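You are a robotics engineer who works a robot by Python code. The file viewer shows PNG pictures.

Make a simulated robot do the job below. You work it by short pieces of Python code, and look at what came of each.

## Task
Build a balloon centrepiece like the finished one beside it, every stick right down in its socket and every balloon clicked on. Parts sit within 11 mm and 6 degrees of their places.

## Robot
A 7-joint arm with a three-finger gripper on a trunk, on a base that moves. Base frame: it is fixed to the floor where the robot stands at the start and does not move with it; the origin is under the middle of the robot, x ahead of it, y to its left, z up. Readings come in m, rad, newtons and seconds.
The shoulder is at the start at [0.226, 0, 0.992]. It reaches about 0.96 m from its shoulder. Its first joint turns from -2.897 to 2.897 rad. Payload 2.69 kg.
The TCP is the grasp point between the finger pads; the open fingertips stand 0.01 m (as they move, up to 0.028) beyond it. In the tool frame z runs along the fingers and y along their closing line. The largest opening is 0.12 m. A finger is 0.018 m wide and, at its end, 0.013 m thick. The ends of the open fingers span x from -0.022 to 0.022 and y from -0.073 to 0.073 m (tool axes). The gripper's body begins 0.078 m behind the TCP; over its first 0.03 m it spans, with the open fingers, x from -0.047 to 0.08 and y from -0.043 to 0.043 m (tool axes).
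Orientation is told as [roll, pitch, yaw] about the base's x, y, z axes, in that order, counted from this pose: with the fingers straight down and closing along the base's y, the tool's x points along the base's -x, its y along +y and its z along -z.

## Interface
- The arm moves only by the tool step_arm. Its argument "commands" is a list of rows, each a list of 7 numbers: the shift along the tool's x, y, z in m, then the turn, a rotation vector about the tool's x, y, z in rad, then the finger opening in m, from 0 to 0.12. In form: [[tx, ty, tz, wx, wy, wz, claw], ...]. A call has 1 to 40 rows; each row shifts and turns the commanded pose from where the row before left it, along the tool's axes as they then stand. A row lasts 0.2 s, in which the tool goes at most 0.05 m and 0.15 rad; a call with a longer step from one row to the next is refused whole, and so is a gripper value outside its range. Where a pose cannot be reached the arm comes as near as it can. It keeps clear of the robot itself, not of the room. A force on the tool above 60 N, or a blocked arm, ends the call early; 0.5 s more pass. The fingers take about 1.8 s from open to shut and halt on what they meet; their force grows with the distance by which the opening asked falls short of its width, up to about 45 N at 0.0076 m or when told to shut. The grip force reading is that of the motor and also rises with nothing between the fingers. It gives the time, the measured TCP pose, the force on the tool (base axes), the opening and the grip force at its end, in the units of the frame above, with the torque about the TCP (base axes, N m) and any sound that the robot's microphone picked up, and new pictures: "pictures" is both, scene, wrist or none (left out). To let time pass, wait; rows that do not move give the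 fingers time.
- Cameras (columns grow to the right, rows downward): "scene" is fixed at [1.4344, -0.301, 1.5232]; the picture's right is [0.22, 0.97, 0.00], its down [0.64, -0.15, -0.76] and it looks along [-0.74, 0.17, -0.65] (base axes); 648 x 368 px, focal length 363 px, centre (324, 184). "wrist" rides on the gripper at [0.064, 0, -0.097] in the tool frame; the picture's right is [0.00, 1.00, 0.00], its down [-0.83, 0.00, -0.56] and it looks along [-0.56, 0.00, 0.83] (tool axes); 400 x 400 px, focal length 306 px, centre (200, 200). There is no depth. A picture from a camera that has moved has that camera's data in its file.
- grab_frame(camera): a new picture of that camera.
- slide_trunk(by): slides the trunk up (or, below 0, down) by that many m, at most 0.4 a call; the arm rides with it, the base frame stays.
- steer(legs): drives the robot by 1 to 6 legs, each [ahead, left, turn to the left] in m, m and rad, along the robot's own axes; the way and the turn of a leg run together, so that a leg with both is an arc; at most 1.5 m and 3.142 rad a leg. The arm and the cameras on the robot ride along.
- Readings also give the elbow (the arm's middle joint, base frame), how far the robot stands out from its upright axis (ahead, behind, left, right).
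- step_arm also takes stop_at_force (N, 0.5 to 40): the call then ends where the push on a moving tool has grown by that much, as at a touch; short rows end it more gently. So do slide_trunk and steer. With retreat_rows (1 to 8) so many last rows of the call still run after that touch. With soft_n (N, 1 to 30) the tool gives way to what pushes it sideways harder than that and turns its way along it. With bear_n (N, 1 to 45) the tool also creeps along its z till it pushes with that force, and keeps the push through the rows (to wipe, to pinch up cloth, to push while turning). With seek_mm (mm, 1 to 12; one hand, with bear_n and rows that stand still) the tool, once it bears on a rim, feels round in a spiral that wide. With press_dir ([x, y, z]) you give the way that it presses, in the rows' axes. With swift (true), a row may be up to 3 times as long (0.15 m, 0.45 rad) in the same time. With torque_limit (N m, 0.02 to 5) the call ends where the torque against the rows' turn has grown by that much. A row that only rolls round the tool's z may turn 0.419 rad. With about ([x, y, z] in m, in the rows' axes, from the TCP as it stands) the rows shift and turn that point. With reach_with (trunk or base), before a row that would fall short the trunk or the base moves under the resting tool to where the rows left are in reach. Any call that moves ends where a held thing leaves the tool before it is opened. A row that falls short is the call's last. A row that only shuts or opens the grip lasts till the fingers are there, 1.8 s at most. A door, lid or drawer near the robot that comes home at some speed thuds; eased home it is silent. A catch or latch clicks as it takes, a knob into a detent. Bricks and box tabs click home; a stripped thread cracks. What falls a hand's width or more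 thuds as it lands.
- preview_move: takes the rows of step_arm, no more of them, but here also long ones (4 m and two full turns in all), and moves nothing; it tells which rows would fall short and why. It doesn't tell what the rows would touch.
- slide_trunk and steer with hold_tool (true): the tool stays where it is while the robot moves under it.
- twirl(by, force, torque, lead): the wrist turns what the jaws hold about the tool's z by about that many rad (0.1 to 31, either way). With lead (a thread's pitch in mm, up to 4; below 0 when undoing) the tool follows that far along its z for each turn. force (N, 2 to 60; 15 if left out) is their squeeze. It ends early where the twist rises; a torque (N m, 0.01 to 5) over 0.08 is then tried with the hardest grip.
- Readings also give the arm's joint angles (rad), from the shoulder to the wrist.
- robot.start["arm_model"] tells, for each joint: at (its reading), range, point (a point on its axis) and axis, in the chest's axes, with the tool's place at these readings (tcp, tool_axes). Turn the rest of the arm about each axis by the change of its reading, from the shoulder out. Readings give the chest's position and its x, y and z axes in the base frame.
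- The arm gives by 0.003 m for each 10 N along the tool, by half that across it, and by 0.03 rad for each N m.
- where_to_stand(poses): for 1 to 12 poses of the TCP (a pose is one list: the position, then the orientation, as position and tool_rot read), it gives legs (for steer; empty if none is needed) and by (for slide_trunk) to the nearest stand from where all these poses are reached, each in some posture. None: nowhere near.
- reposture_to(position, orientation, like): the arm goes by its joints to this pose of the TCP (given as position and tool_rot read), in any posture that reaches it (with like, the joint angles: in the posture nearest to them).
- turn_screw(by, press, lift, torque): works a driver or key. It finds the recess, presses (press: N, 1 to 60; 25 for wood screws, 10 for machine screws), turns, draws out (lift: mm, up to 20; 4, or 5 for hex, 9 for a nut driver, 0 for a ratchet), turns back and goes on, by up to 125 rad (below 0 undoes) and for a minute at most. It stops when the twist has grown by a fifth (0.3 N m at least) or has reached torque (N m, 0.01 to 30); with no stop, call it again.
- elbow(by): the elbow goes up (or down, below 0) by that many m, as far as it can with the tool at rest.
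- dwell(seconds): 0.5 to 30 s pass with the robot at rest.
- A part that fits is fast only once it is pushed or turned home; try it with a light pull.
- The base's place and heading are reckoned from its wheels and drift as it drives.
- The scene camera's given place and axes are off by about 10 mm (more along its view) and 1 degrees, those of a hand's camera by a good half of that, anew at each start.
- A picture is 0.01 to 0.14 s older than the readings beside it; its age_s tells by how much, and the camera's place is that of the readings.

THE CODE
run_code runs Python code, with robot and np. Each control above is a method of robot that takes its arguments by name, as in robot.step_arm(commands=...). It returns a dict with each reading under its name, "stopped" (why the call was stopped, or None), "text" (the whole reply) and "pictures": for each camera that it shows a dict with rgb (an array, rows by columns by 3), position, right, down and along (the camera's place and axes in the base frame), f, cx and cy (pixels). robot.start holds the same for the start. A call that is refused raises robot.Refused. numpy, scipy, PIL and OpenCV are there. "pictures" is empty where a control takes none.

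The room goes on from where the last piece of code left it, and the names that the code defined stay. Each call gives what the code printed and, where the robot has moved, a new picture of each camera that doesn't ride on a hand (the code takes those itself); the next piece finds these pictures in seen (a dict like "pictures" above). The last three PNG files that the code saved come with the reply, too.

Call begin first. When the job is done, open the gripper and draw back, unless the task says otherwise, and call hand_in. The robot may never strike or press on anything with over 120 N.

Request:
begin()

```text
The code runs in /workdir/runs/start0.
time: 0.0
position: [0.3859, -0.2733, 1.08]
tool_rot: [0.001, 0.0, 0.0]
force: [0.1, -0.1, -0.2]
wrist_torque: [0.01, -0.02, -0.03]
opening: 0.1199
grip_force: 0.1
joint angles: [-0.07, 1.934, 0.841, 1.988, 0.88, 2.011, 0.923]
elbow: [0.554, -0.0045, 1.141]
trunk travel left (down, up): [-0.569, 0.045]
robot x, y, heading: [-0.0003, 0.0003, 0.002]
stands out: [0.631, 0.306, 0.306, 0.354]
chest position: [0.1257, 0.0004, 0.991]
chest axes: [[1.0, 0.0, 0.0], [0.0, 1.0, 0.0], [0.0, 0.0, 1.0]]
at 0 s; pictures: scene
```

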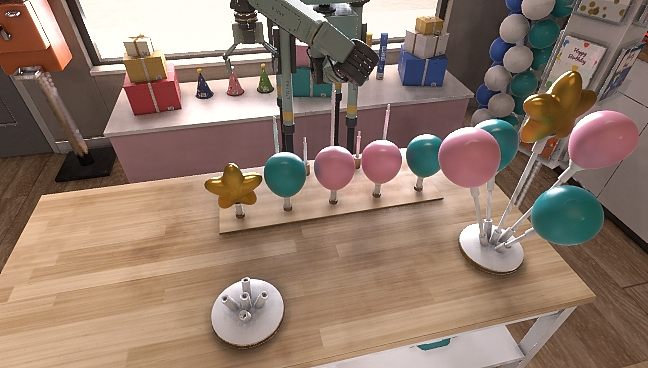

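```python
import numpy as np, cv2
from PIL import Image
s=robot.start
for k,v in s.items():
    if k!='pictures': print(k,':',v)
print(s['pictures'].keys())
p=s['pictures']['scene']
for k,v in p.items():
    if k!='rgb': print(k,v)
im=Image.fromarray(p['rgb']).resize((648*3,368*3),Image.LANCZOS); im.save('scene3.png')
w=robot.grab_frame(camera='wrist')
print(w.keys())
Image.fromarray(w['pictures']['wrist']['rgb']).resize((800,800),Image.LANCZOS).save('w.png')
```

```text
stopped : None
text : time: 0.0
position: [0.3859, -0.2733, 1.08]
tool_rot: [0.001, 0.0, 0.0]
force: [0.1, -0.1, -0.2]
wrist_torque: [0.01, -0.02, -0.03]
opening: 0.1199
grip_force: 0.1
joint angles: [-0.07, 1.934, 0.841, 1.988, 0.88, 2.011, 0.923]
elbow: [0.554, -0.0045, 1.141]
trunk travel left (down, up): [-0.569, 0.045]
robot x, y, heading: [-0.0003, 0.0003, 0.002]
stands out: [0.631, 0.306, 0.306, 0.354]
chest position: [0.1257, 0.0004, 0.991]
chest axes: [[1.0, 0.0, 0.0], [0.0, 1.0, 0.0], [0.0, 0.0, 1.0]]
time : 0.0
position : [0.3859, -0.2733, 1.08]
tool_rot : [0.001, 0.0, 0.0]
force : [0.1, -0.1, -0.2]
wrist_torque : [0.01, -0.02, -0.03]
opening : 0.1199
grip_force : 0.1
joint angles : [-0.07, 1.934, 0.841, 1.988, 0.88, 2.011, 0.923]
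elbow : [0.554, -0.0045, 1.141]
trunk travel left (down, up) : [-0.569, 0.045]
robot x, y, heading : [-0.0003, 0.0003, 0.002]
stands out : [0.631, 0.306, 0.306, 0.354]
chest position : [0.1257, 0.0004, 0.991]
chest axes : [[1.0, 0.0, 0.0], [0.0, 1.0, 0.0], [0.0, 0.0, 1.0]]
arm_model : {'at': [-0.06999, 1.93435, 0.8416, 1.98793, 0.87965, 2.00992, 0.92398], 'range': [[-2.86234, 2.86234], [-1.15192, 2.16421], [-2.56563, 2.56563], [0.03491, 2.56563], [-2.86234, 2.86234], [-2.00713, 2.00713], [-3.00197, 3.00197]], 'point': [[0.1, 0.0, 0.1], [0.1, 0.0, 0.0], [0.2007, 0.0071, 0.0384], [0.4291, -0.0033, 0.15], [0.3937, -0.0952, 0.2194], [0.26, -0.2719, 0.3235], [0.26, -0.2719, 0.2535]], 'axis': [[0.0, 0.0, -1.0], [0.07, -0.9975, 0.0], [0.9323, 0.0654, 0.3557], [0.3112, -0.6461, -0.6969], [-0.5461, -0.7217, 0.4253], [0.7976, -0.6031, 0.0007], [0.0005, -0.0005, -1.0]], 'slides': [False, False, False, False, False, False, False], 'tcp': [0.2601, -0.272, 0.0881], 'tool_axes': [[-1.0, 0.0007, -0.0005], [0.0007, 1.0, -0.0005], [0.0005, -0.0005, -1.0]]}
dict_keys(['scene', 'wrist'])
position [ 1.4344 -0.301   1.5232]
right [0.2243 0.9745 0.    ]
down [ 0.6365 -0.1465 -0.7572]
along [-0.7379  0.1698 -0.6532]
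f 363.0
cx 324.0
cy 184.0
age_s 0.015
dict_keys(['stopped', 'text', 'taken', 'pictures'])
at 0 s; pictures: scene3.png, w.png
```

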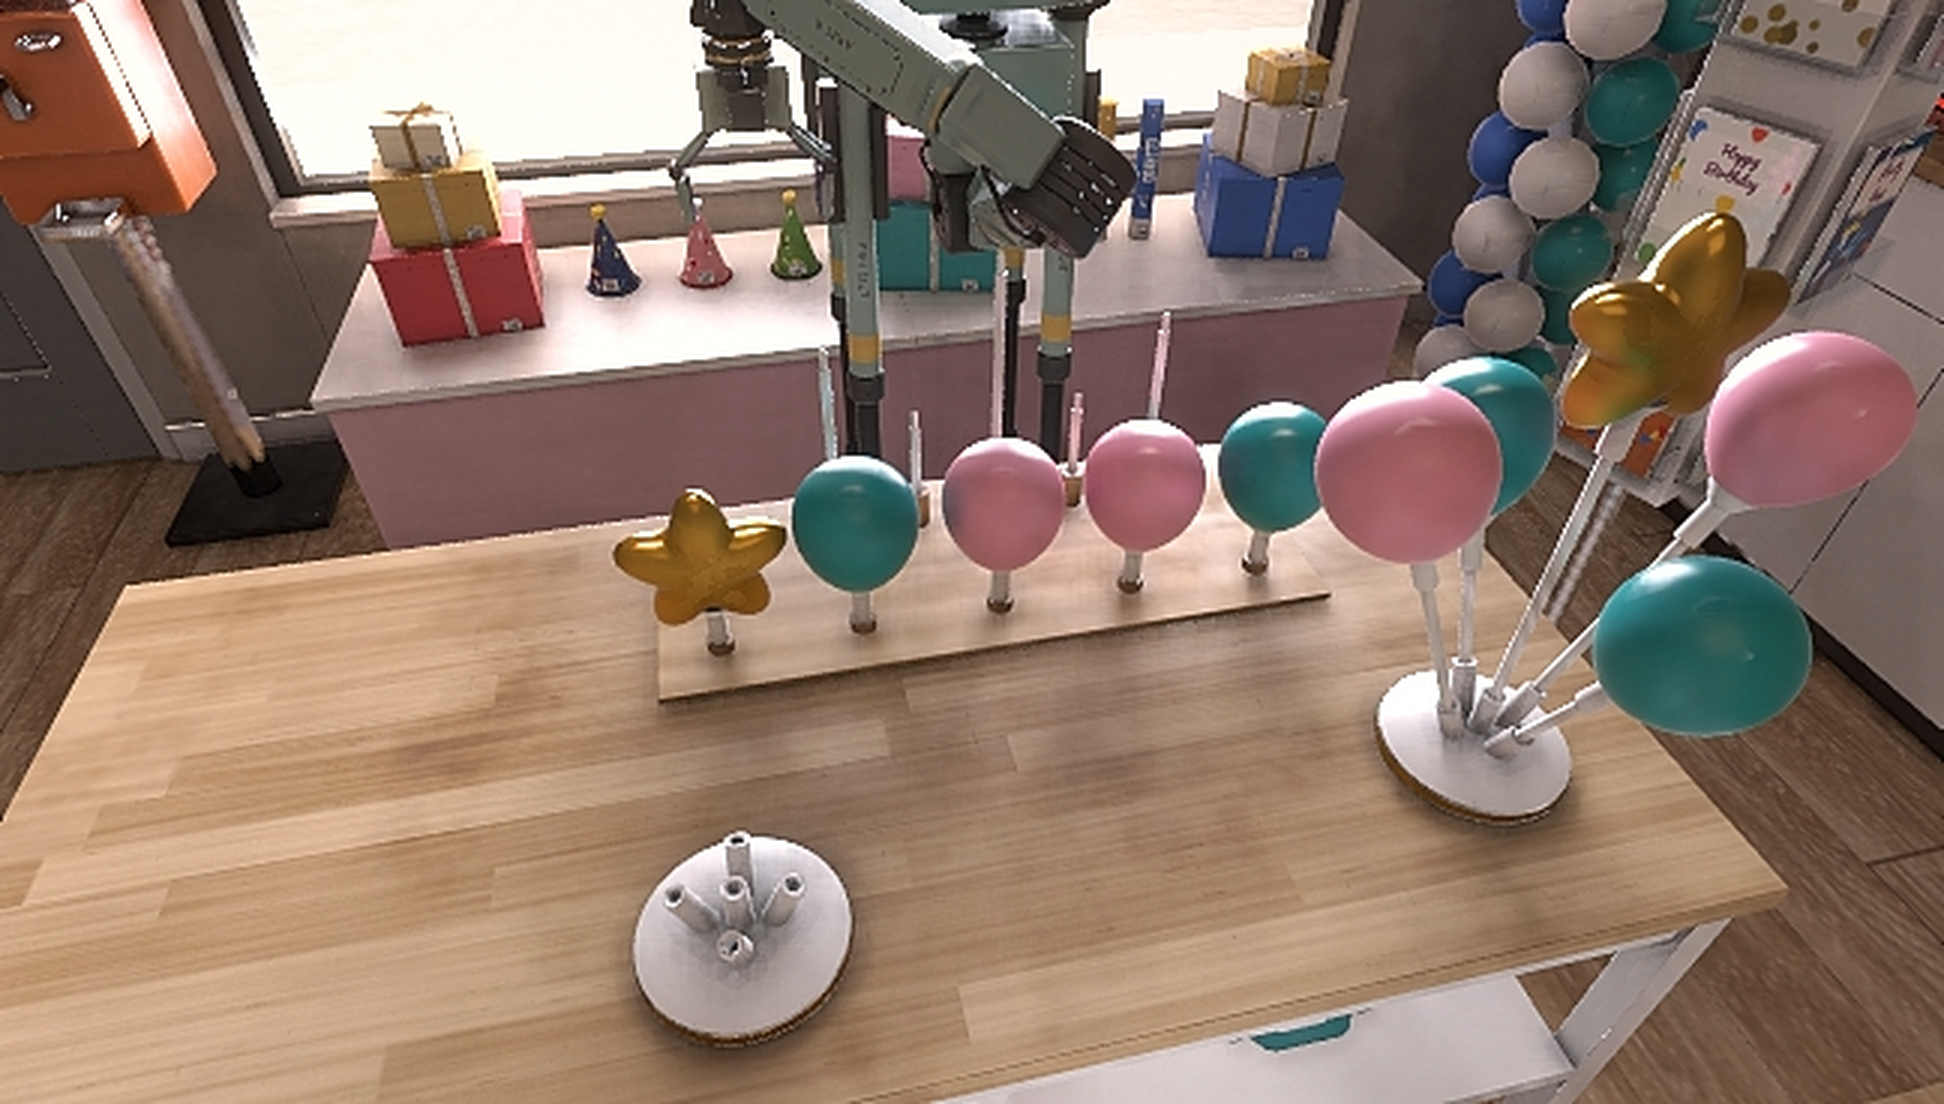

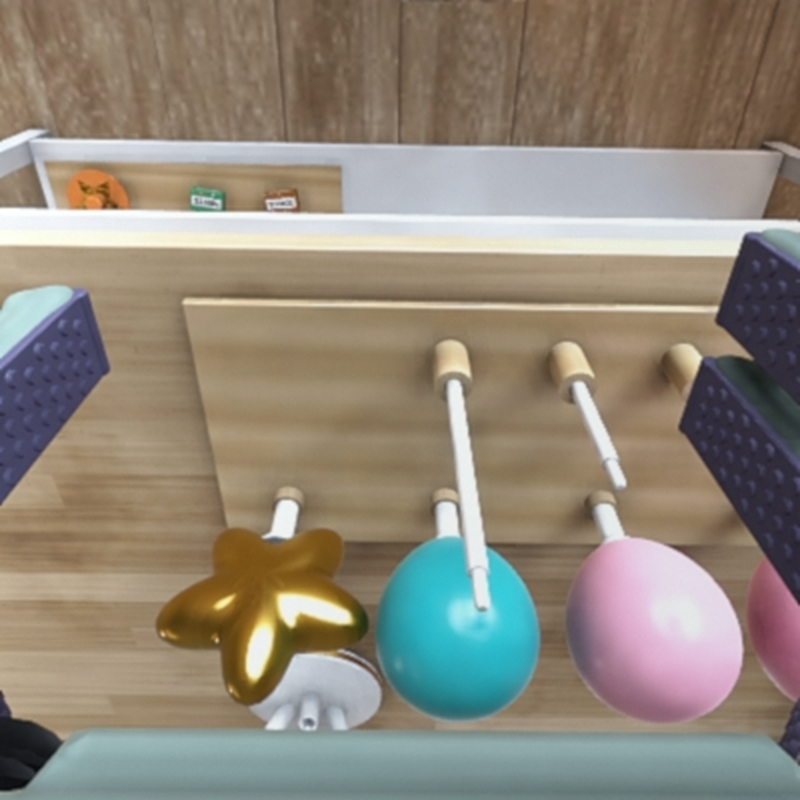

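```python
from scipy.spatial.transform import Rotation as Rot
import pickle, os
np.set_printoptions(precision=4,suppress=True,linewidth=150)
R0=np.diag([-1.,1,-1])
def rpy2R(r): return Rot.from_euler('xyz',r).as_matrix()@R0
def R2rpy(R): return Rot.from_matrix(R@R0.T).as_euler('xyz')
def ray(c,u,v):
    d=np.array(c['along'])+np.array(c['right'])*(u-c['cx'])/c['f']+np.array(c['down'])*(v-c['cy'])/c['f']
    return np.array(c['position']),d/np.linalg.norm(d)
def proj(c,P):
    d=np.array(P)-np.array(c['position']); z=d@np.array(c['along'])
    return np.stack([c['cx']+c['f']*(d@np.array(c['right']))/z,c['cy']+c['f']*(d@np.array(c['down']))/z],-1)
def tri(obs):
    A=np.zeros((3,3));b=np.zeros(3)
    for c,u,v in obs:
        o,d=ray(c,u,v);M=np.eye(3)-np.outer(d,d);A+=M;b+=M@o
    P=np.linalg.solve(A,b)
    return P,[np.round(proj(c,P)-[u,v],1) for c,u,v in obs]
def onz(c,u,v,z):
    o,d=ray(c,u,v);return o+d*(z-o[2])/d[2]
def crop(c,name,box=None,k=3,grid=0):
    im=c['rgb']; 
    if box is None: box=(0,0,im.shape[1],im.shape[0])
    x0,y0,x1,y1=box
    a=np.array(Image.fromarray(im[y0:y1,x0:x1]).resize(((x1-x0)*k,(y1-y0)*k),Image.BICUBIC))
    if grid:
        for x in range((x0//grid+1)*grid,x1,grid):
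            X=int((x-x0+.5)*k);cv2.line(a,(X,0),(X,8),(255,0,0),1);cv2.putText(a,str(x),(X-12,20),0,0.4,(255,0,0),1)
        for y in range((y0//grid+1)*grid,y1,grid):
            Y=int((y-y0+.5)*k);cv2.line(a,(0,Y),(8,Y),(255,0,0),1);cv2.putText(a,str(y),(10,Y+4),0,0.4,(255,0,0),1)
    if name: Image.fromarray(a).save(name)
    return a
S0=s['pictures']['scene']; W0=w['pictures']['wrist']
print({k:v for k,v in W0.items() if k!='rgb'})
print('board corner far',tri([(S0,659/3,698/3),(W0,232/2,545/2)]))
print('stick1 top',tri([(S0,823/3,348/3),(W0,483/2,606/2)]))
print('stick2 top',tri([(S0,914/3,412/3),(W0,620/2,485/2)]))
print('star peg',tri([(S0,721/3,645/3),(W0,289/2,497/2)]))
print('teal peg',tri([(S0,863/3,624/3),(W0,445/2,498/2)]))
print('socket',tri([(S0,737/3,840/3),(W0,309/2,722/2)]))
crop(S0,'a.png',(420,50,648,290),5,20)
crop(S0,'b.png',(190,260,310,360),8,20)
crop(S0,'c.png',(190,80,460,240),5,20)
```

```text
{'position': array([ 0.3232, -0.2719,  1.1748]), 'right': array([-0.0043,  1.    , -0.001 ]), 'down': array([0.8315, 0.0041, 0.5555]), 'along': array([ 0.5555,  0.0017, -0.8315]), 'f': 305.6, 'cx': 200.0, 'cy': 200.0, 'age_s': 0.045}
board corner far (array([ 0.7386, -0.4246,  0.7899]), [array([1. , 0.1]), array([-1.5,  0.2])])
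stick1 top (array([ 0.5395, -0.2363,  1.0078]), [array([ 0.1, -0. ]), array([-0.4, -0.1])])
stick2 top (array([ 0.5426, -0.1538,  0.9274]), [array([ 0.2, -0.1]), array([-0.6, -0.1])])
star peg (array([ 0.6818, -0.3676,  0.7878]), [array([0.8, 0. ]), array([-1.4,  0.1])])
teal peg (array([ 0.6825, -0.2339,  0.7872]), [array([ 0.5, -0.1]), array([-0.9, -0.1])])
socket (array([ 0.9403, -0.3631,  0.8406]), [array([ 0.6, -0. ]), array([-0.6,  0.1])])
at 0 s; pictures: a.png, b.png, c.png
```

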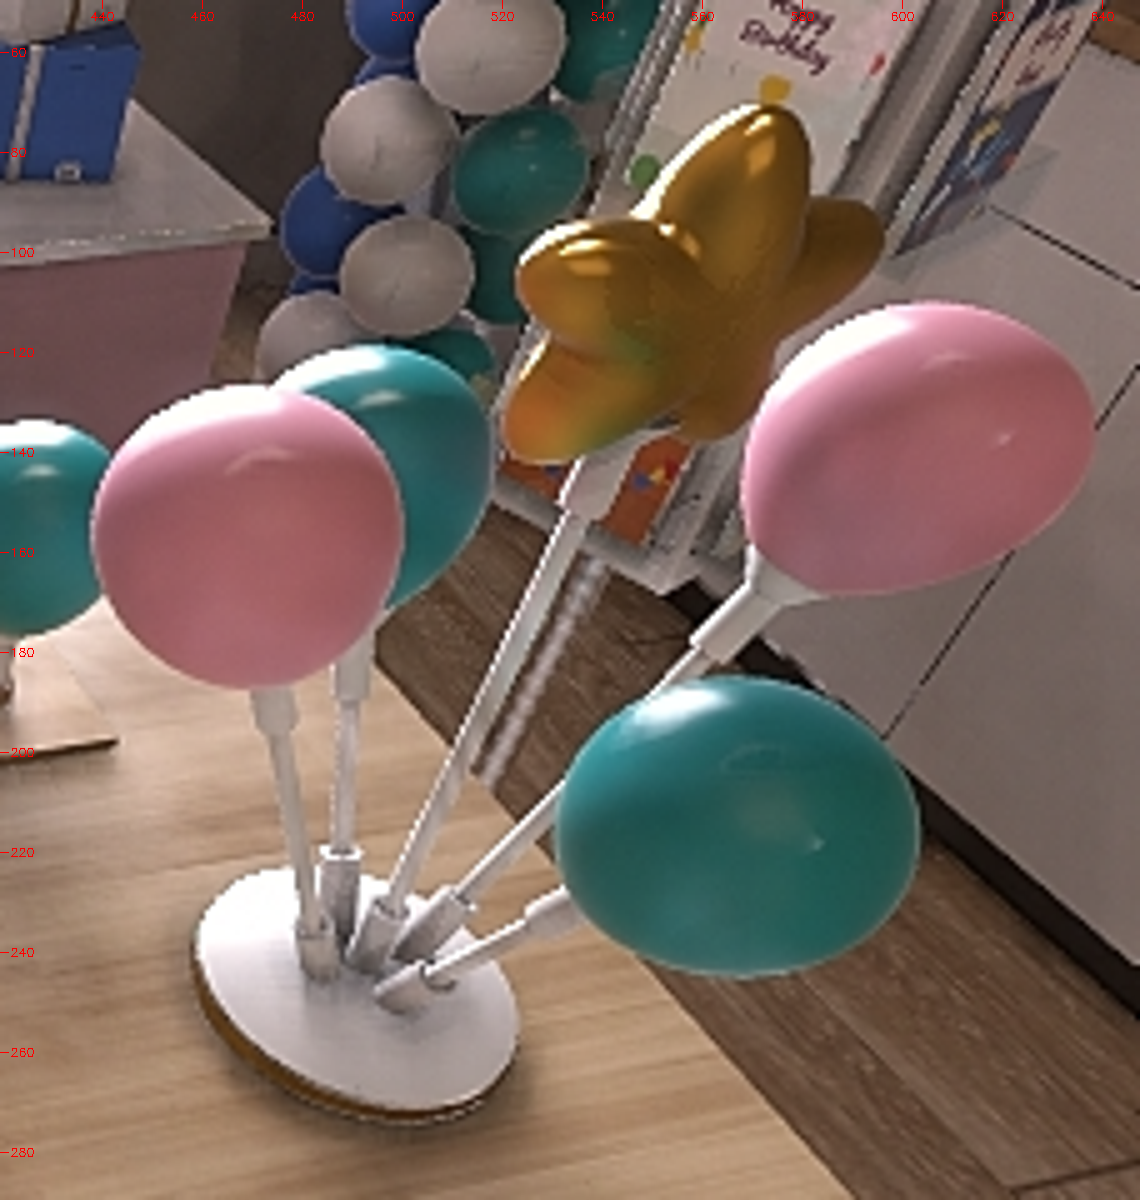

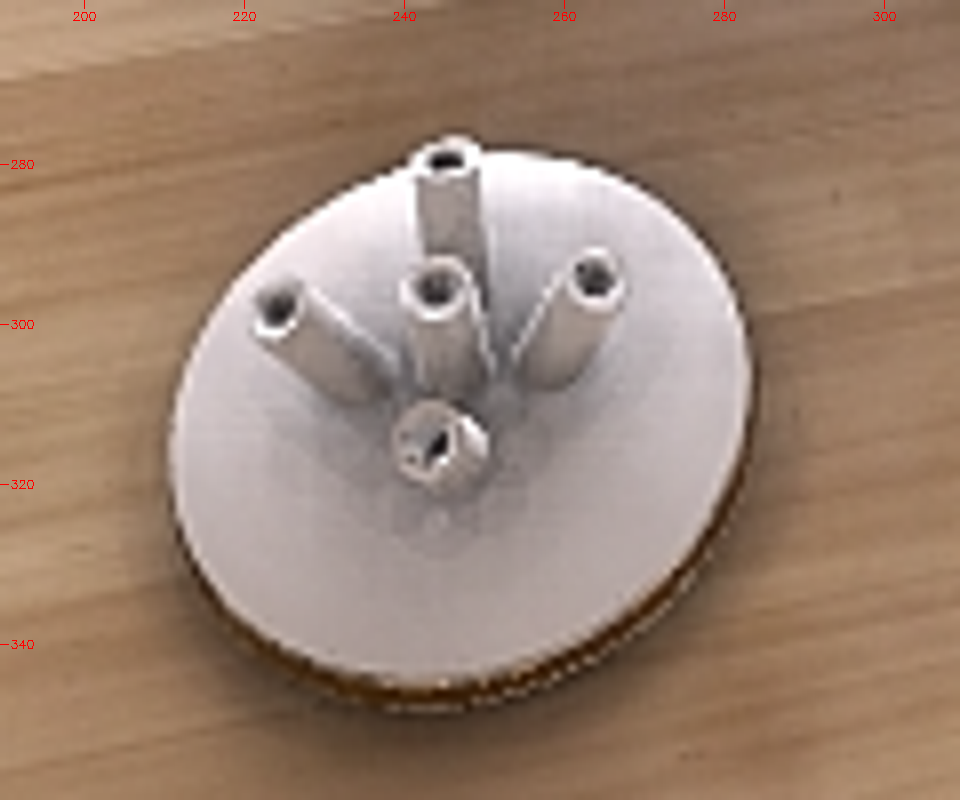

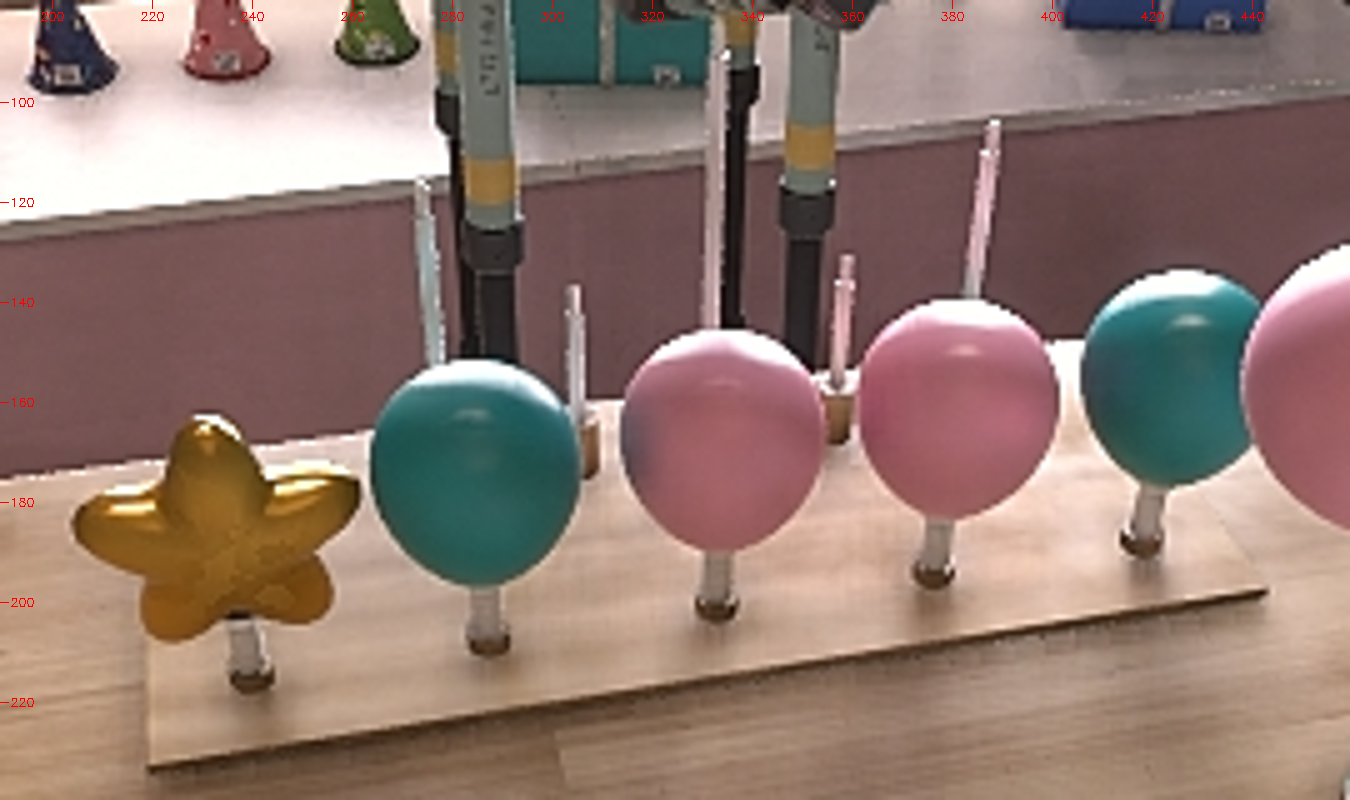

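```python
AM=s['arm_model']
def fk(q,chest=None,chestR=None):
    R=np.eye(3);t=np.zeros(3);pts=[];axs=[]
    for i in range(7):
        p=np.array(AM['point'][i]);a=np.array(AM['axis'][i]);a=a/np.linalg.norm(a)
        pts.append(R@p+t);axs.append(R@a)
        Ri=Rot.from_rotvec(a*(q[i]-AM['at'][i])).as_matrix()
        t=t+R@(p-Ri@p);R=R@Ri
    tcp=R@np.array(AM['tcp'])+t; TR=R@np.array(AM['tool_axes']).T
    pts=np.array(pts);axs=np.array(axs)
    if chest is not None:
        C=np.eye(3) if chestR is None else chestR
        pts=pts@C.T+chest;tcp=C@tcp+chest;TR=C@TR;axs=axs@C.T
    return tcp,TR,pts,axs
ST={'last':s,'open':0.12}
def cur():
    r=ST['last'];return np.array(r['position']),rpy2R(r['tool_rot'])
def upd(r):
    if 'position' in r: ST['last']=r
    return r
def brief(r):
    print('t',r['time'],'p',r['position'],'rot',r['tool_rot'],'F',r['force'],'T',r['wrist_torque'],'op',r['opening'],'g',r['grip_force'],'\n   q',r['joint angles'],'elb',r['elbow'],'trunk',r['trunk travel left (down, up)'],'stop',r['stopped'], {k:r[k] for k in r if 'sound' in k})
def rows_to(p0,Ra,p1,Rb,op,step=0.04,astep=0.12,n=None):
    rv=Rot.from_matrix(Ra.T@Rb).as_rotvec()
    if n is None: n=int(max(1,np.ceil(np.linalg.norm(p1-p0)/step),np.ceil(np.linalg.norm(rv)/astep)))
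    rows=[];R=Ra.copy();dR=Rot.from_rotvec(rv/n).as_matrix()
    for i in range(n):
        rows.append(list(map(float,R.T@((p1-p0)/n)))+list(map(float,rv/n))+[float(op)]);R=R@dR
    return rows
def move(p1=None,Rb=None,op=None,step=0.04,astep=0.12,quiet=False,pictures='wrist',hold=0,**kw):
    p0,Ra=cur()
    if p1 is None:p1=p0
    if Rb is None:Rb=Ra
    if op is None: op=ST['open']
    ST['open']=op
    rows=rows_to(p0,Ra,np.array(p1,float),Rb,op,step,astep)+[[0,0,0,0,0,0,float(op)]]*hold
    while rows:
        r=upd(robot.step_arm(commands=rows[:40],pictures=pictures,**kw));rows=rows[40:]
        if r['stopped']:break
    if not quiet: brief(r)
    return r
def prev(p1,Rb=None):
    p0,Ra=cur()
    if Rb is None:Rb=Ra
    return robot.preview_move(commands=rows_to(p0,Ra,np.array(p1,float),Rb,ST['open']))
print(onz(S0,334,90,1.07),onz(S0,334,90,1.09))
print(prev([0.42,-0.30,1.25])['text'])
for nm,uv in dict(a=(41,195),b=(595,296),c=(440,148)).items(): print(nm,onz(S0,*uv,0.77))
print(onz(S0,247,312,0.785),onz(S0,491,247,0.785))
```

```text
[ 0.5455 -0.0684  1.07  ] [ 0.5848 -0.0787  1.09  ]
would fall short: row 3, 4, 5 (row 3: joint 2, 6 at its end (1 is at the shoulder); short by 0.03 m and 0.0 rad; no clear posture reaches the last pose from here; it does with the tool turned by [-0.524, 0.0, 0.0] rad about the base axes; with reach_with the robot looks for a place from which the rows are in reach)
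a [ 0.4391 -0.9631  0.77  ]
b [1.1167 0.4227 0.77  ]
c [0.4842 0.3449 0.77  ]
[ 0.9843 -0.3721  0.785 ] [0.9412 0.2566 0.785 ]
at 0 s; pictures: scene
```

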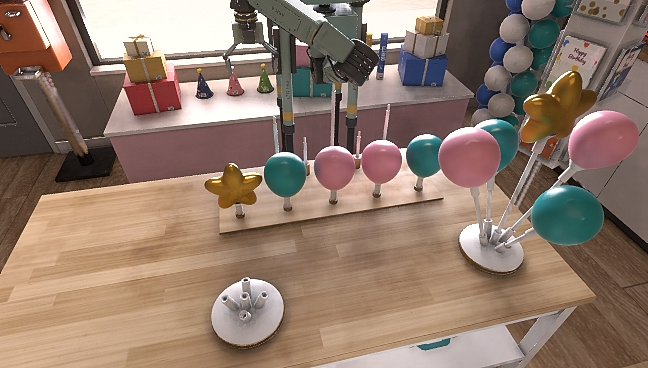

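```python
for z in (0.6,0.7,0.8,0.9): print(z,onz(S0,105,135,z),onz(S0,473,96,z))
print(onz(S0,56,180,0.0),onz(S0,112,175,0.0))
r=upd(robot.slide_trunk(by=0.045)); brief(r); print(r['text'])
w=robot.grab_frame(camera='wrist');W1=w['pictures']['wrist'];crop(W1,'w.png',k=2)
```

```text
0.6 [-0.1727 -0.9684  0.6   ] [-0.1385  0.8889  0.6   ]
0.7 [ 0.0014 -0.8961  0.7   ] [0.0319 0.76   0.7   ]
0.8 [ 0.1755 -0.8238  0.8   ] [0.2023 0.6311 0.8   ]
0.9 [ 0.3496 -0.7516  0.9   ] [0.3726 0.5022 0.9   ]
[-0.7163 -1.5955  0.    ] [-0.6896 -1.251   0.    ]
t 1.2 p [0.3854, -0.2719, 1.1228] rot [0.001, 0.0, 0.0] F [1.0, -0.6, 0.4] T [0.0, 0.0, -0.01] op 0.1199 g 0.1 
   q [-0.07, 1.932, 0.841, 1.988, 0.88, 2.011, 0.923] elb [0.5544, -0.0052, 1.1823] trunk [-0.613, 0.0] stop None {}
time: 1.2
position: [0.3854, -0.2719, 1.1228]
tool_rot: [0.001, 0.0, 0.0]
force: [1.0, -0.6, 0.4]
wrist_torque: [0.0, 0.0, -0.01]
opening: 0.1199
grip_force: 0.1
joint angles: [-0.07, 1.932, 0.841, 1.988, 0.88, 2.011, 0.923]
elbow: [0.5544, -0.0052, 1.1823]
trunk travel left (down, up): [-0.613, 0.0]
robot x, y, heading: [-0.0003, 0.0003, 0.002]
stands out: [0.631, 0.306, 0.306, 0.354]
chest position: [0.1261, 0.0002, 1.0357]
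chest axes: [[1.0, 0.0, -0.0001], [0.0, 1.0, 0.0], [0.0001, 0.0, 1.0]]
at 1 s; pictures: scene, w.png
```

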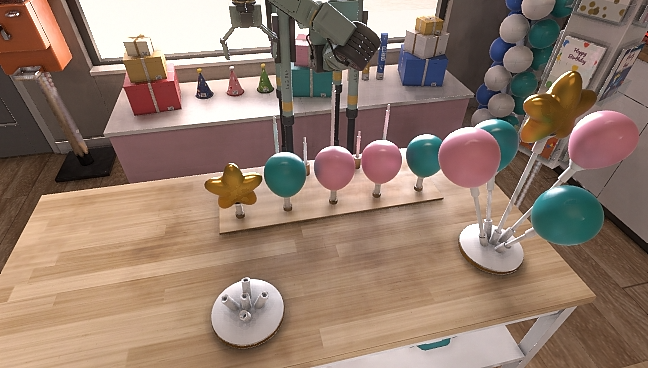

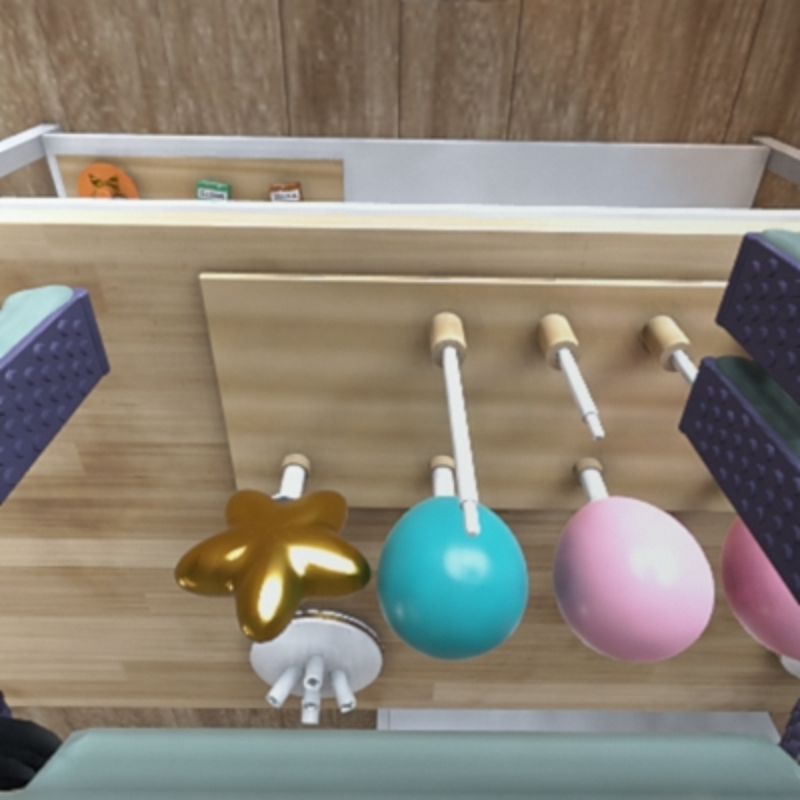

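```python
from scipy.optimize import least_squares
LO=np.array(AM['range'])[:,0];HI=np.array(AM['range'])[:,1]
def chest():
    r=ST['last'];return np.array(r['chest position']),np.array(r['chest axes']).T
def ik(p,R,q0,ch=None,w=0.01,margin=0.02):
    c,C=ch if ch is not None else chest()
    q0=np.clip(q0,LO+margin+1e-4,HI-margin-1e-4)
    def f(q):
        t,TR,_,_=fk(q,c,C)
        return np.r_[(t-p)*5,Rot.from_matrix(TR@R.T).as_rotvec(),w*(q-q0)]
    o=least_squares(f,q0,bounds=(LO+margin,HI-margin),max_nfev=60)
    e=f(o.x)
    return o.x,np.linalg.norm(e[:6])
def toolR(z,x):
    z=np.array(z,float);z/=np.linalg.norm(z);x=np.array(x,float);x=x-z*(x@z);x/=np.linalg.norm(x)
    return np.stack([x,np.cross(z,x),z],1)
def look(yaw,down):  # camera on top; fingers point at yaw, tilted down by 'down' (deg)
    y,d=np.radians([yaw,down])
    return toolR([np.cos(y)*np.cos(d),np.sin(y)*np.cos(d),-np.sin(d)],[np.cos(y)*np.sin(d),np.sin(y)*np.sin(d),np.cos(d)])
OBS={}
for i,(y,zt) in enumerate([(-0.236,1.01),(-0.154,0.93),(-0.071,1.075),(0.012,0.93),(0.094,1.01)]): OBS['s%d'%i]=([0.542,y,0.78],[0.542,y,zt],0.006)
for i,y in enumerate([-0.368,-0.234,-0.1,0.034,0.168]): OBS['b%d'%i]=([0.682,y,0.88],[0.682,y,0.90],0.07 if i==0 else 0.06)
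OBS['model']=([0.94,0.257,0.95],[0.94,0.257,1.08],0.2)
OBS['base']=([0.984,-0.37,0.78],[0.984,-0.37,0.79],0.06)
def segd(P,a,b):
    a=np.array(a,float);b=np.array(b,float);t=np.clip((P-a)@(b-a)/max((b-a)@(b-a),1e-9),0,1)
    return np.linalg.norm(P-a-t[:,None]*(b-a),axis=1)
def spheres(q,ch=None,hand=True):
    c,C=ch if ch is not None else chest()
    t,TR,P,_=fk(q,c,C);L=[];N=[]
    for u in np.linspace(0.2,1,8): L.append(np.r_[P[1]+(P[3]-P[1])*u,0.065]);N.append('upper')
    L.append(np.r_[P[3],0.08]);N.append('elbow')
    for u in np.linspace(0,1,10): L.append(np.r_[P[3]+(P[5]-P[3])*u,0.06]);N.append('fore')
    for u in np.linspace(0,0.5,4): L.append(np.r_[P[5]+(t-P[5])*u,0.05]);N.append('wrist')
    if hand:
        for x in (-0.02,0.02,0.055):
            for y in (-0.018,0.018): L.append(np.r_[t+TR@[x,y,-0.1],0.03]);N.append('palm')
        for z in (-0.06,-0.03,0): L.append(np.r_[t+TR@[0,0,z],0.03]);N.append('fing')
    return np.array(L),N
def clear(q,ch=None,skip=(),hand=True):
    L,N=spheres(q,ch,hand);best=(9,'')
    for k,(a,b,rr) in OBS.items():
        if k in skip: continue
        d=segd(L[:,:3],a,b)-L[:,3]-rr;i=d.argmin()
        if d[i]<best[0]:best=(round(float(d[i]),3),k+'-'+N[i])
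    if 'table' not in skip:
        e=np.maximum(np.maximum(np.array([0.44,-0.97,0.7])-L[:,:3],L[:,:3]-np.array([1.14,0.43,0.77])),0)
        d=np.linalg.norm(e,axis=1)-L[:,3];i=d.argmin()
        if d[i]<best[0]:best=(round(float(d[i]),3),'table-'+N[i])
    return best
rng=np.random.default_rng(0)
def sols(p,R,n=25,ch=None,skip=(),show=6,hand=True):
    out=[]
    for i in range(n):
        q,e=ik(np.array(p,float),R,rng.uniform(LO,HI),ch,w=0.001)
        if e<0.004: out.append((clear(q,ch,skip,hand),q))
    out.sort(key=lambda a:-a[0][0])
    for cl,q in out[:show]:
        c,C=ch if ch is not None else chest()
        print('  ',cl,q.round(2),'elb',fk(q,c,C)[2][3].round(2),'lim',round(min((q-LO).min(),(HI-q).min()),2))
    return out
q=np.array(ST['last']['joint angles']);print(fk(q,*chest())[0],clear(q))
import time;t0=time.time()
for p,R in [([0.62,-0.40,1.22],look(10,20)),([0.82,-0.37,1.08],look(0,20)),([0.54,-0.236,0.9],look(0,0)),([0.68,-0.05,1.27],look(45,0))]:
    print(p);sols(p,R)
print(time.time()-t0)
```

```text
[ 0.3866 -0.2716  1.1236] (0.044, 's2-elbow')
[0.62, -0.4, 1.22]
   (0.228, 'b0-fing') [ 2.09  1.95 -1.21  1.64  2.65 -0.81  2.47] elb [ 0.09 -0.3   1.18] lim 0.21
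   (0.228, 'b0-fing') [ 1.68  1.41 -0.6   1.64 -1.37  1.36 -0.22] elb [ 0.21 -0.36  1.01] lim 0.65
   (0.228, 'b0-fing') [ 2.02  1.79 -1.07  1.64 -0.77  0.91 -0.49] elb [ 0.1  -0.33  1.13] lim 0.37
   (0.182, 'table-elbow') [ 1.47  1.3  -0.33  1.64 -1.6   1.6  -0.2 ] elb [ 0.27 -0.35  0.97] lim 0.41
   (0.119, 's0-elbow') [ 1.19  1.26  0.    1.64  1.29 -1.86  2.9 ] elb [ 0.36 -0.33  0.96] lim 0.1
   (0.087, 's0-elbow') [ 1.08  1.27  0.13  1.64 -1.96  1.96 -0.28] elb [ 0.39 -0.31  0.96] lim 0.05
[0.82, -0.37, 1.08]
   (0.1, 'b0-palm') [ 1.62  2.12 -1.77  1.65  2.63 -0.16  2.61] elb [ 0.25 -0.31  1.22] lim 0.04
   (0.1, 'b0-palm') [ 1.64  1.86 -1.52  1.65 -1.34  0.38  0.07] elb [ 0.24 -0.35  1.14] lim 0.3
   (0.1, 'b0-palm') [ 1.58  1.57 -1.25  1.65 -1.65  0.67  0.11] elb [ 0.26 -0.36  1.05] lim 0.59
   (0.087, 's0-fore') [ 1.42  1.27 -0.91  1.65 -1.91  1.01  0.02] elb [ 0.31 -0.34  0.95] lim 0.89
   (0.072, 's2-fore') [-0.05  2.14  1.79  1.65  2.25  1.4  -1.76] elb [ 0.53 -0.02  1.22] lim 0.02
   (0.042, 's0-fore') [ 1.11  1.04 -0.45  1.65  0.97 -1.33  2.98] elb [ 0.38 -0.29  0.88] lim 0.02
[0.54, -0.236, 0.9]
   (-0.034, 's0-fing') [-0.35 -0.94  1.17  2.53 -1.57  0.38 -0.64] elb [-0.03 -0.13  0.81] lim 0.03
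   (-0.034, 's0-fing') [ 2.62  1.29 -2.02  2.53 -0.08  0.02 -2.01] elb [-0.05 -0.2   0.92] lim 0.03
   (-0.034, 's0-fing') [-0.03 -0.49  1.08  2.53  1.45 -0.88  2.45] elb [ 0.07 -0.03  0.71] lim 0.03
   (-0.034, 's0-fing') [ 0.06 -0.43  1.03  2.53  1.44 -0.95  2.44] elb [ 0.09 -0.02  0.7 ] lim 0.03
   (-0.034, 's0-fing') [ 2.78  0.96 -1.97  2.53  1.58 -0.36  2.5 ] elb [-0.03 -0.13  0.82] lim 0.03
   (-0.034, 's0-fing') [ 1.5  -0.2  -0.23  2.53 -1.81  1.39 -0.79] elb [0.23 0.04 0.68] lim 0.03
[0.68, -0.05, 1.27]
   (0.151, 's2-palm') [ 1.84  2.02 -1.14  2.07  0.33  0.44 -1.27] elb [ 0.17 -0.31  1.2 ] lim 0.15
   (0.151, 's2-palm') [ 1.9   2.14 -1.19  2.07 -2.49 -0.51  1.6 ] elb [ 0.16 -0.29  1.24] lim 0.02
   (0.151, 's2-palm') [ 1.9   2.14 -1.19  2.07 -2.49 -0.51  1.6 ] elb [ 0.16 -0.29  1.24] lim 0.02
   (0.151, 's2-palm') [ 1.63  1.67 -0.95  2.07  2.44 -0.52  2.74] elb [ 0.23 -0.36  1.09] lim 0.26
   (0.151, 's0-fore') [ 1.54  1.54 -0.86  2.07 -0.96  0.64 -0.2 ] elb [ 0.27 -0.36  1.05] lim 0.5
   (0.145, 's0-fore') [ 1.51  1.51 -0.83  2.07  2.12 -0.68  2.98] elb [ 0.28 -0.36  1.04] lim 0.02
25.270353317260742
at 1 s; pictures: none, as the robot has not moved
```

```python
r=upd(robot.steer(legs=[[-0.03,0,0],[0,-0.55,0]]));brief(r);print(r['robot x, y, heading'],r['chest position'])
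q=np.array(r['joint angles'])
ss=sols([0.70,-0.62,1.2],look(20,15),n=12)
```

```text
t 6.1 p [0.3485, -0.8087, 1.1236] rot [-0.001, -0.001, -0.019] F [-0.8, -0.6, 0.5] T [0.0, 0.02, -0.02] op 0.1199 g 0.0 
   q [-0.068, 1.934, 0.841, 1.988, 0.88, 2.012, 0.923] elb [0.5236, -0.5457, 1.1851] trunk [-0.613, 0.0] stop None {}
[-0.0284, -0.5299, -0.02] [0.0942, -0.531, 1.0352]
   (0.263, 'table-elbow') [ 1.46  1.57 -0.89  2.15  1.44 -0.92 -2.66] elb [ 0.26 -0.89  1.06] lim 0.34
   (0.184, 's0-elbow') [-0.81  2.11  1.14  2.15  2.2   1.84 -1.62] elb [ 0.43 -0.34  1.23] lim 0.06
   (0.101, 'table-elbow') [ 1.04  1.22 -0.51  2.15  1.2  -1.45 -2.8 ] elb [ 0.38 -0.83  0.94] lim 0.2
   (0.073, 'table-elbow') [ 0.9   1.16 -0.38  2.15 -2.02  1.58  0.28] elb [ 0.41 -0.8   0.92] lim 0.41
at 6 s; pictures: scene
```

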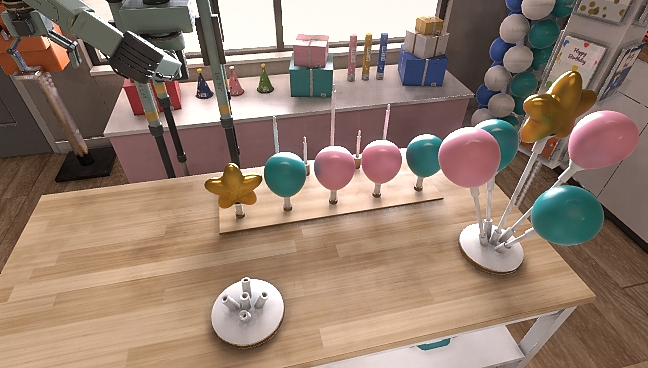

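```python
pT=np.array([0.66,-0.68,1.16]);RT=look(20,15)
qT,e=ik(pT,RT,np.array([1.6,1.6,-1.0,2.1,-1.4,0.7,0.0]));print(qT,e)
q=np.array(ST['last']['joint angles'])
for u in np.linspace(0,1,11):
    qq=q+(qT-q)*u;print(fk(qq,*chest())[0].round(2),clear(qq))
try:
    r=upd(robot.reposture_to(position=pT.tolist(),orientation=R2rpy(RT).tolist(),like=qT.tolist()));brief(r)
except robot.Refused as ex: print('refused',ex)
PICS={}
def snap(name,k=2,box=None,grid=0,cam='wrist'):
    c=robot.grab_frame(camera=cam)['pictures'][cam];c=dict(c);c['tcp'],c['R']=cur();PICS[name]=c
    if k: crop(c,name+'.png',box,k,grid)
    return c
snap('v1');
```

```text
[ 1.7579  1.593  -1.0143  2.2132 -1.4584  0.7048  0.2471] 8.406185128191956e-05
[ 0.35 -0.81  1.12] (0.22, 'b0-elbow')
[ 0.23 -0.79  1.17] (0.246, 'b0-elbow')
[ 0.14 -0.72  1.22] (0.276, 'table-upper')
[ 0.11 -0.61  1.26] (0.276, 'table-upper')
[ 0.14 -0.51  1.3 ] (0.276, 'table-upper')
[ 0.22 -0.43  1.32] (0.278, 'table-upper')
[ 0.34 -0.39  1.32] (0.281, 'table-elbow')
[ 0.46 -0.41  1.3 ] (0.279, 'table-elbow')
[ 0.56 -0.48  1.26] (0.287, 'table-elbow')
[ 0.63 -0.57  1.22] (0.279, 'b0-fing')
[ 0.66 -0.68  1.16] (0.306, 'table-upper')
refused it found no way there; nothing moved
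at 6 s; pictures: scene, v1.png
```

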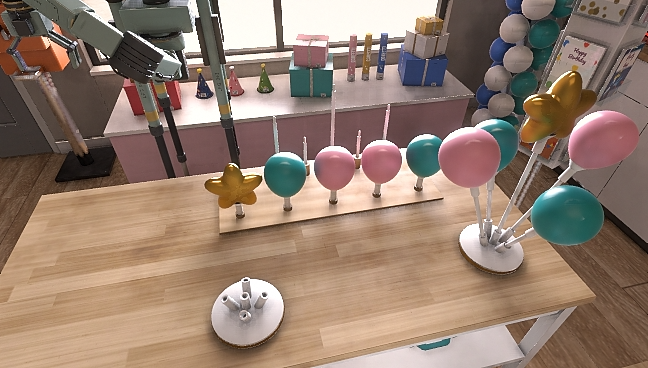

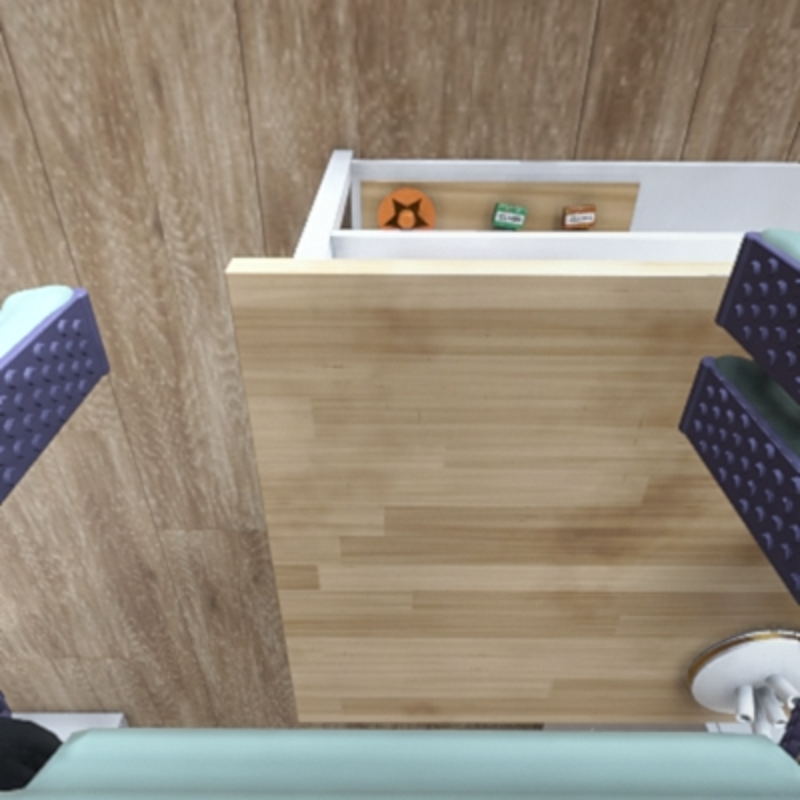

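```python
q0=np.array(ST['last']['joint angles'])
way=[q0,np.array([0.15,1.85,0.85,1.5,0.6,1.3,0.8]),np.array([0.5,1.75,0.5,1.2,0.1,0.8,0.6]),np.array([0.9,1.65,-0.1,1.1,-0.6,0.6,0.4]),np.array([1.3,1.6,-0.7,1.4,-1.2,0.6,0.3]),qT]
for a,b in zip(way[:-1],way[1:]):
    for u in (0.33,0.66,1):
        qq=a+(b-a)*u;print(fk(qq,*chest())[0].round(2),clear(qq))
def goq(qq,quiet=False):
    t,TR,_,_=fk(qq,*chest())
    r=upd(robot.reposture_to(position=t.tolist(),orientation=R2rpy(TR).tolist(),like=list(map(float,qq))))
    if not quiet: brief(r)
    return r
try:
    for qq in way[1:]:
        r=goq(qq)
        if r['stopped']: break
except robot.Refused as ex: print('refused',ex)
snap('v1');
```

```text
[ 0.31 -0.87  1.16] (0.224, 'b0-elbow')
[ 0.29 -0.93  1.23] (0.231, 'b0-elbow')
[ 0.29 -0.99  1.31] (0.24, 'b0-elbow')
[ 0.27 -0.98  1.42] (0.262, 'b0-elbow')
[ 0.28 -0.96  1.52] (0.265, 'table-upper')
[ 0.34 -0.95  1.6 ] (0.263, 'table-upper')
[ 0.4  -0.88  1.65] (0.262, 'table-upper')
[ 0.49 -0.84  1.66] (0.26, 'table-upper')
[ 0.6  -0.85  1.63] (0.25, 'table-elbow')
[ 0.65 -0.82  1.59] (0.247, 'table-elbow')
[ 0.71 -0.81  1.51] (0.247, 'table-elbow')
[ 0.76 -0.83  1.41] (0.251, 'table-elbow')
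[ 0.73 -0.77  1.35] (0.271, 'table-elbow')
[ 0.7  -0.72  1.26] (0.298, 'table-elbow')
[ 0.66 -0.68  1.16] (0.306, 'table-upper')
t 7.7 p [0.2885, -0.9911, 1.305] rot [-0.53, 1.081, -0.039] F [-0.6, 0.5, 0.0] T [0.0, -0.02, -0.01] op 0.1199 g 0.0 
   q [0.108, 1.902, 0.909, 1.496, 0.513, 1.272, 0.859] elb [0.5229, -0.6001, 1.1723] trunk [-0.613, 0.0] stop None {}
t 9.3 p [0.3385, -0.9459, 1.5973] rot [3.011, 0.825, -3.096] F [0.5, -0.3, -0.1] T [0.03, -0.02, -0.01] op 0.1199 g 0.1 
   q [0.485, 1.761, 0.518, 1.196, 0.066, 0.805, 0.613] elb [0.4908, -0.7173, 1.1332] trunk [-0.613, 0.0] stop None {}
t 11.0 p [0.6009, -0.8489, 1.6306] rot [-2.734, 0.169, 2.122] F [0.1, -0.1, -0.2] T [0.03, 0.02, -0.02] op 0.1199 g 0.0 
   q [0.918, 1.653, -0.129, 1.1, -0.545, 0.59, 0.37] elb [0.4078, -0.8156, 1.098] trunk [-0.613, 0.0] stop None {}
t 12.8 p [0.7563, -0.8312, 1.4158] rot [-2.069, 0.859, 1.505] F [0.7, 0.4, -0.5] T [0.0, 0.04, 0.01] op 0.1199 g 0.0 
   q [1.309, 1.606, -0.714, 1.405, -1.187, 0.581, 0.297] elb [0.3014, -0.8771, 1.0748] trunk [-0.613, 0.0] stop None {}
t 14.8 p [0.6603, -0.6798, 1.1624] rot [0.009, 1.312, -2.787] F [-0.1, -0.5, 0.2] T [0.0, -0.01, -0.01] op 0.1199 g 0.2 
   q [1.934, 1.925, -1.168, 2.217, -1.089, 0.344, 0.042] elb [0.0991, -0.8531, 1.1725] trunk [-0.613, 0.0] stop None {}
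at 15 s; pictures: scene, v1.png
```

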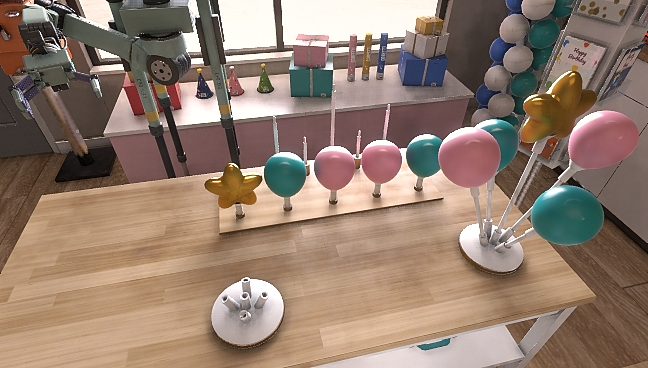

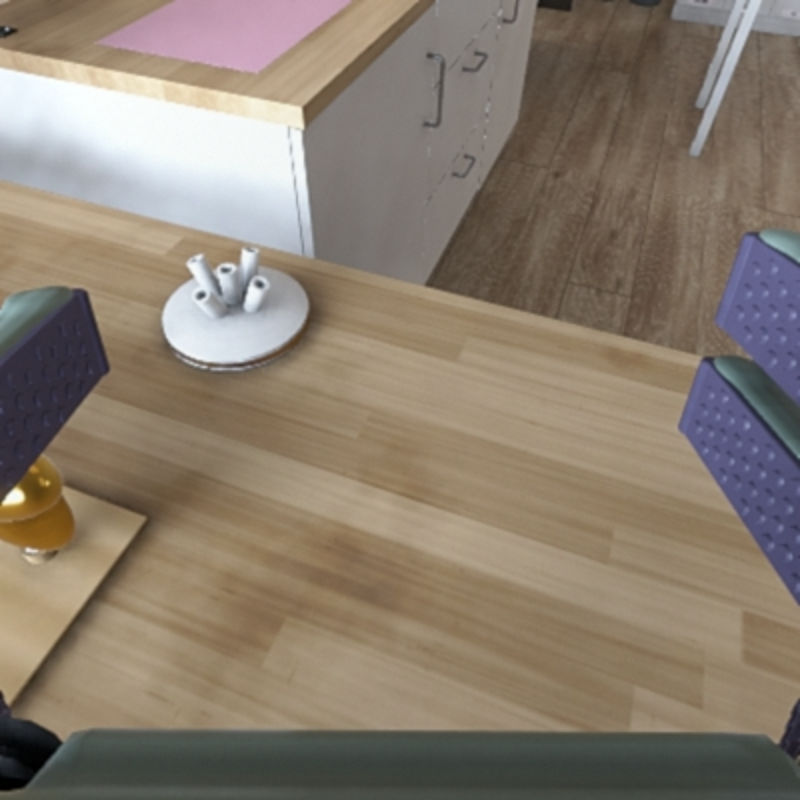

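```python
CAMT=np.array([0.064,0,-0.097])
def campose(C,T):
    C=np.array(C,float);d=np.array(T)-C
    yaw=np.degrees(np.arctan2(d[1],d[0]));dn=np.degrees(np.arctan2(-d[2],np.hypot(d[0],d[1])))
    R=look(yaw,dn-34);return C-R@CAMT,R
def plan(p1,Rb=None,n=5,skip=(),hand=True,q=None,p0=None,Ra=None,show=True):
    if p0 is None: p0,Ra=cur()
    if Rb is None:Rb=Ra
    if q is None:q=np.array(ST['last']['joint angles'])
    rv=Rot.from_matrix(Ra.T@Rb).as_rotvec();worst=(9,'');em=0
    for u in np.linspace(0,1,n+1)[1:]:
        q,e=ik(p0+(np.array(p1)-p0)*u,Ra@Rot.from_rotvec(rv*u).as_matrix(),q)
        worst=min(worst,clear(q,None,skip,hand));em=max(em,e)
    if show: print('plan',worst,'err %.4f'%em,q.round(2),'elb',fk(q,*chest())[2][3].round(2))
    return worst,em,q
def go(p1,Rb=None,skip=(),minc=0.03,hand=True,**kw):
    wv,em,q=plan(p1,Rb,skip=skip,hand=hand)
    t=prev(p1,Rb)['text']
    if 'would fall short' in t or wv[0]<minc:
        print('NOT MOVED',t);return None
    return move(p1,Rb,**kw)
p,R=campose([0.80,-0.20,1.17],[0.94,0.257,0.98]);print(p)
r=go(p,R)
if r: snap('m1')
```

```text
[ 0.8318 -0.0963  1.1282]
plan (0.065, 'b0-fore') err 0.0006 [ 0.24  1.91 -1.92  1.32 -1.77 -0.55  0.62] elb [ 0.53 -0.59  1.15]
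t 18.4 p [0.8286, -0.093, 1.1289] rot [-3.124, 1.355, 1.293] F [0.8, -0.3, 0.1] T [-0.02, -0.02, 0.04] op 0.1199 g 0.1 
   q [0.276, 1.712, -1.634, 1.325, -2.215, -0.349, 0.824] elb [0.5452, -0.6046, 1.0805] trunk [-0.613, 0.0] stop None {}
at 18 s; pictures: scene, m1.png
```

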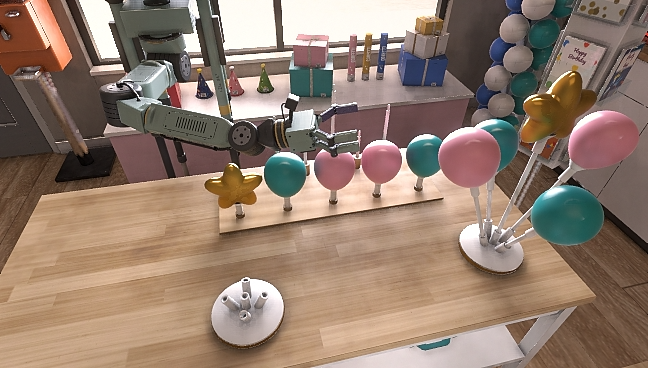

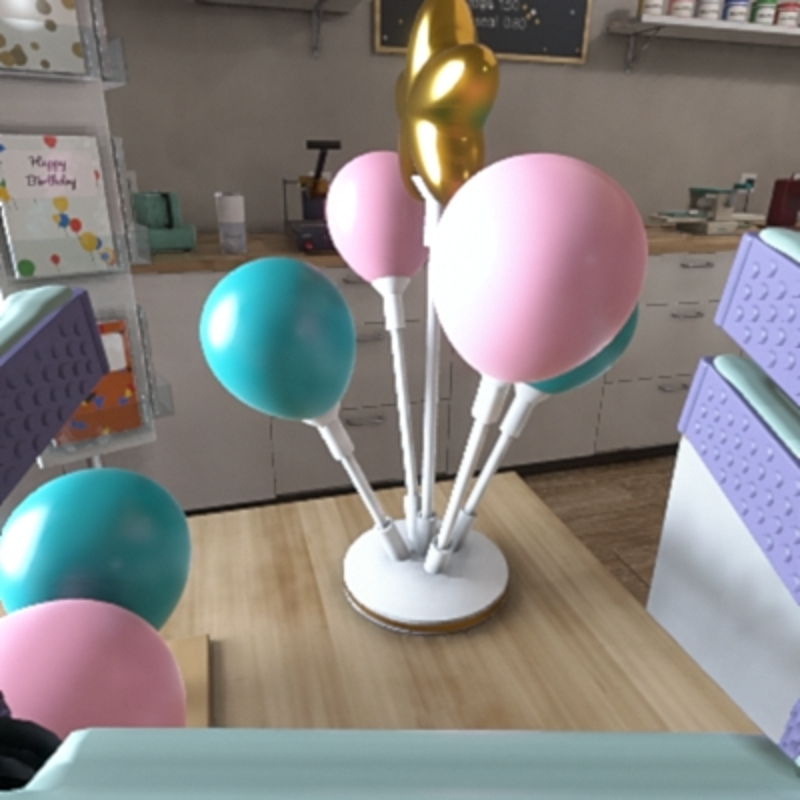

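```python
p,R=campose([0.90,-0.25,1.22],[0.94,0.257,1.03]);print(p)
r=go(p,R)
if r: snap('m2')
p,R=campose([0.64,-0.16,1.33],[0.94,0.257,1.03]);print(p)
r=go(p,R)
if r: snap('m3')
```

```text
[ 0.9086 -0.1411  1.1804]
plan (0.068, 'b0-fore') err 0.0007 [-0.09  1.77 -1.98  0.35 -2.46 -1.1   1.51] elb [ 0.55 -0.48  1.09]
t 20.5 p [0.9079, -0.1419, 1.1797] rot [-3.137, 1.333, 1.499] F [0.3, 0.1, -0.2] T [-0.03, 0.02, 0.02] op 0.1199 g 0.0 
   q [-0.094, 1.772, -2.011, 0.337, -2.423, -1.115, 1.511] elb [0.548, -0.4755, 1.0903] trunk [-0.613, 0.0] stop None {}
[ 0.699  -0.0781  1.2724]
plan (0.131, 'b0-fore') err 0.0003 [ 0.32  1.89 -1.23  1.79 -2.51  0.63  1.24] elb [ 0.52 -0.61  1.16]
t 23.1 p [0.7032, -0.0779, 1.271] rot [-3.125, 1.505, 0.962] F [0.4, 0.3, 0.5] T [0.01, -0.01, -0.01] op 0.1199 g 0.1 
   q [0.271, 1.761, -1.145, 1.785, -2.496, 0.696, 1.077] elb [0.5384, -0.6025, 1.117] trunk [-0.613, 0.0] stop None {}
at 23 s; pictures: scene, m2.png, m3.png
```

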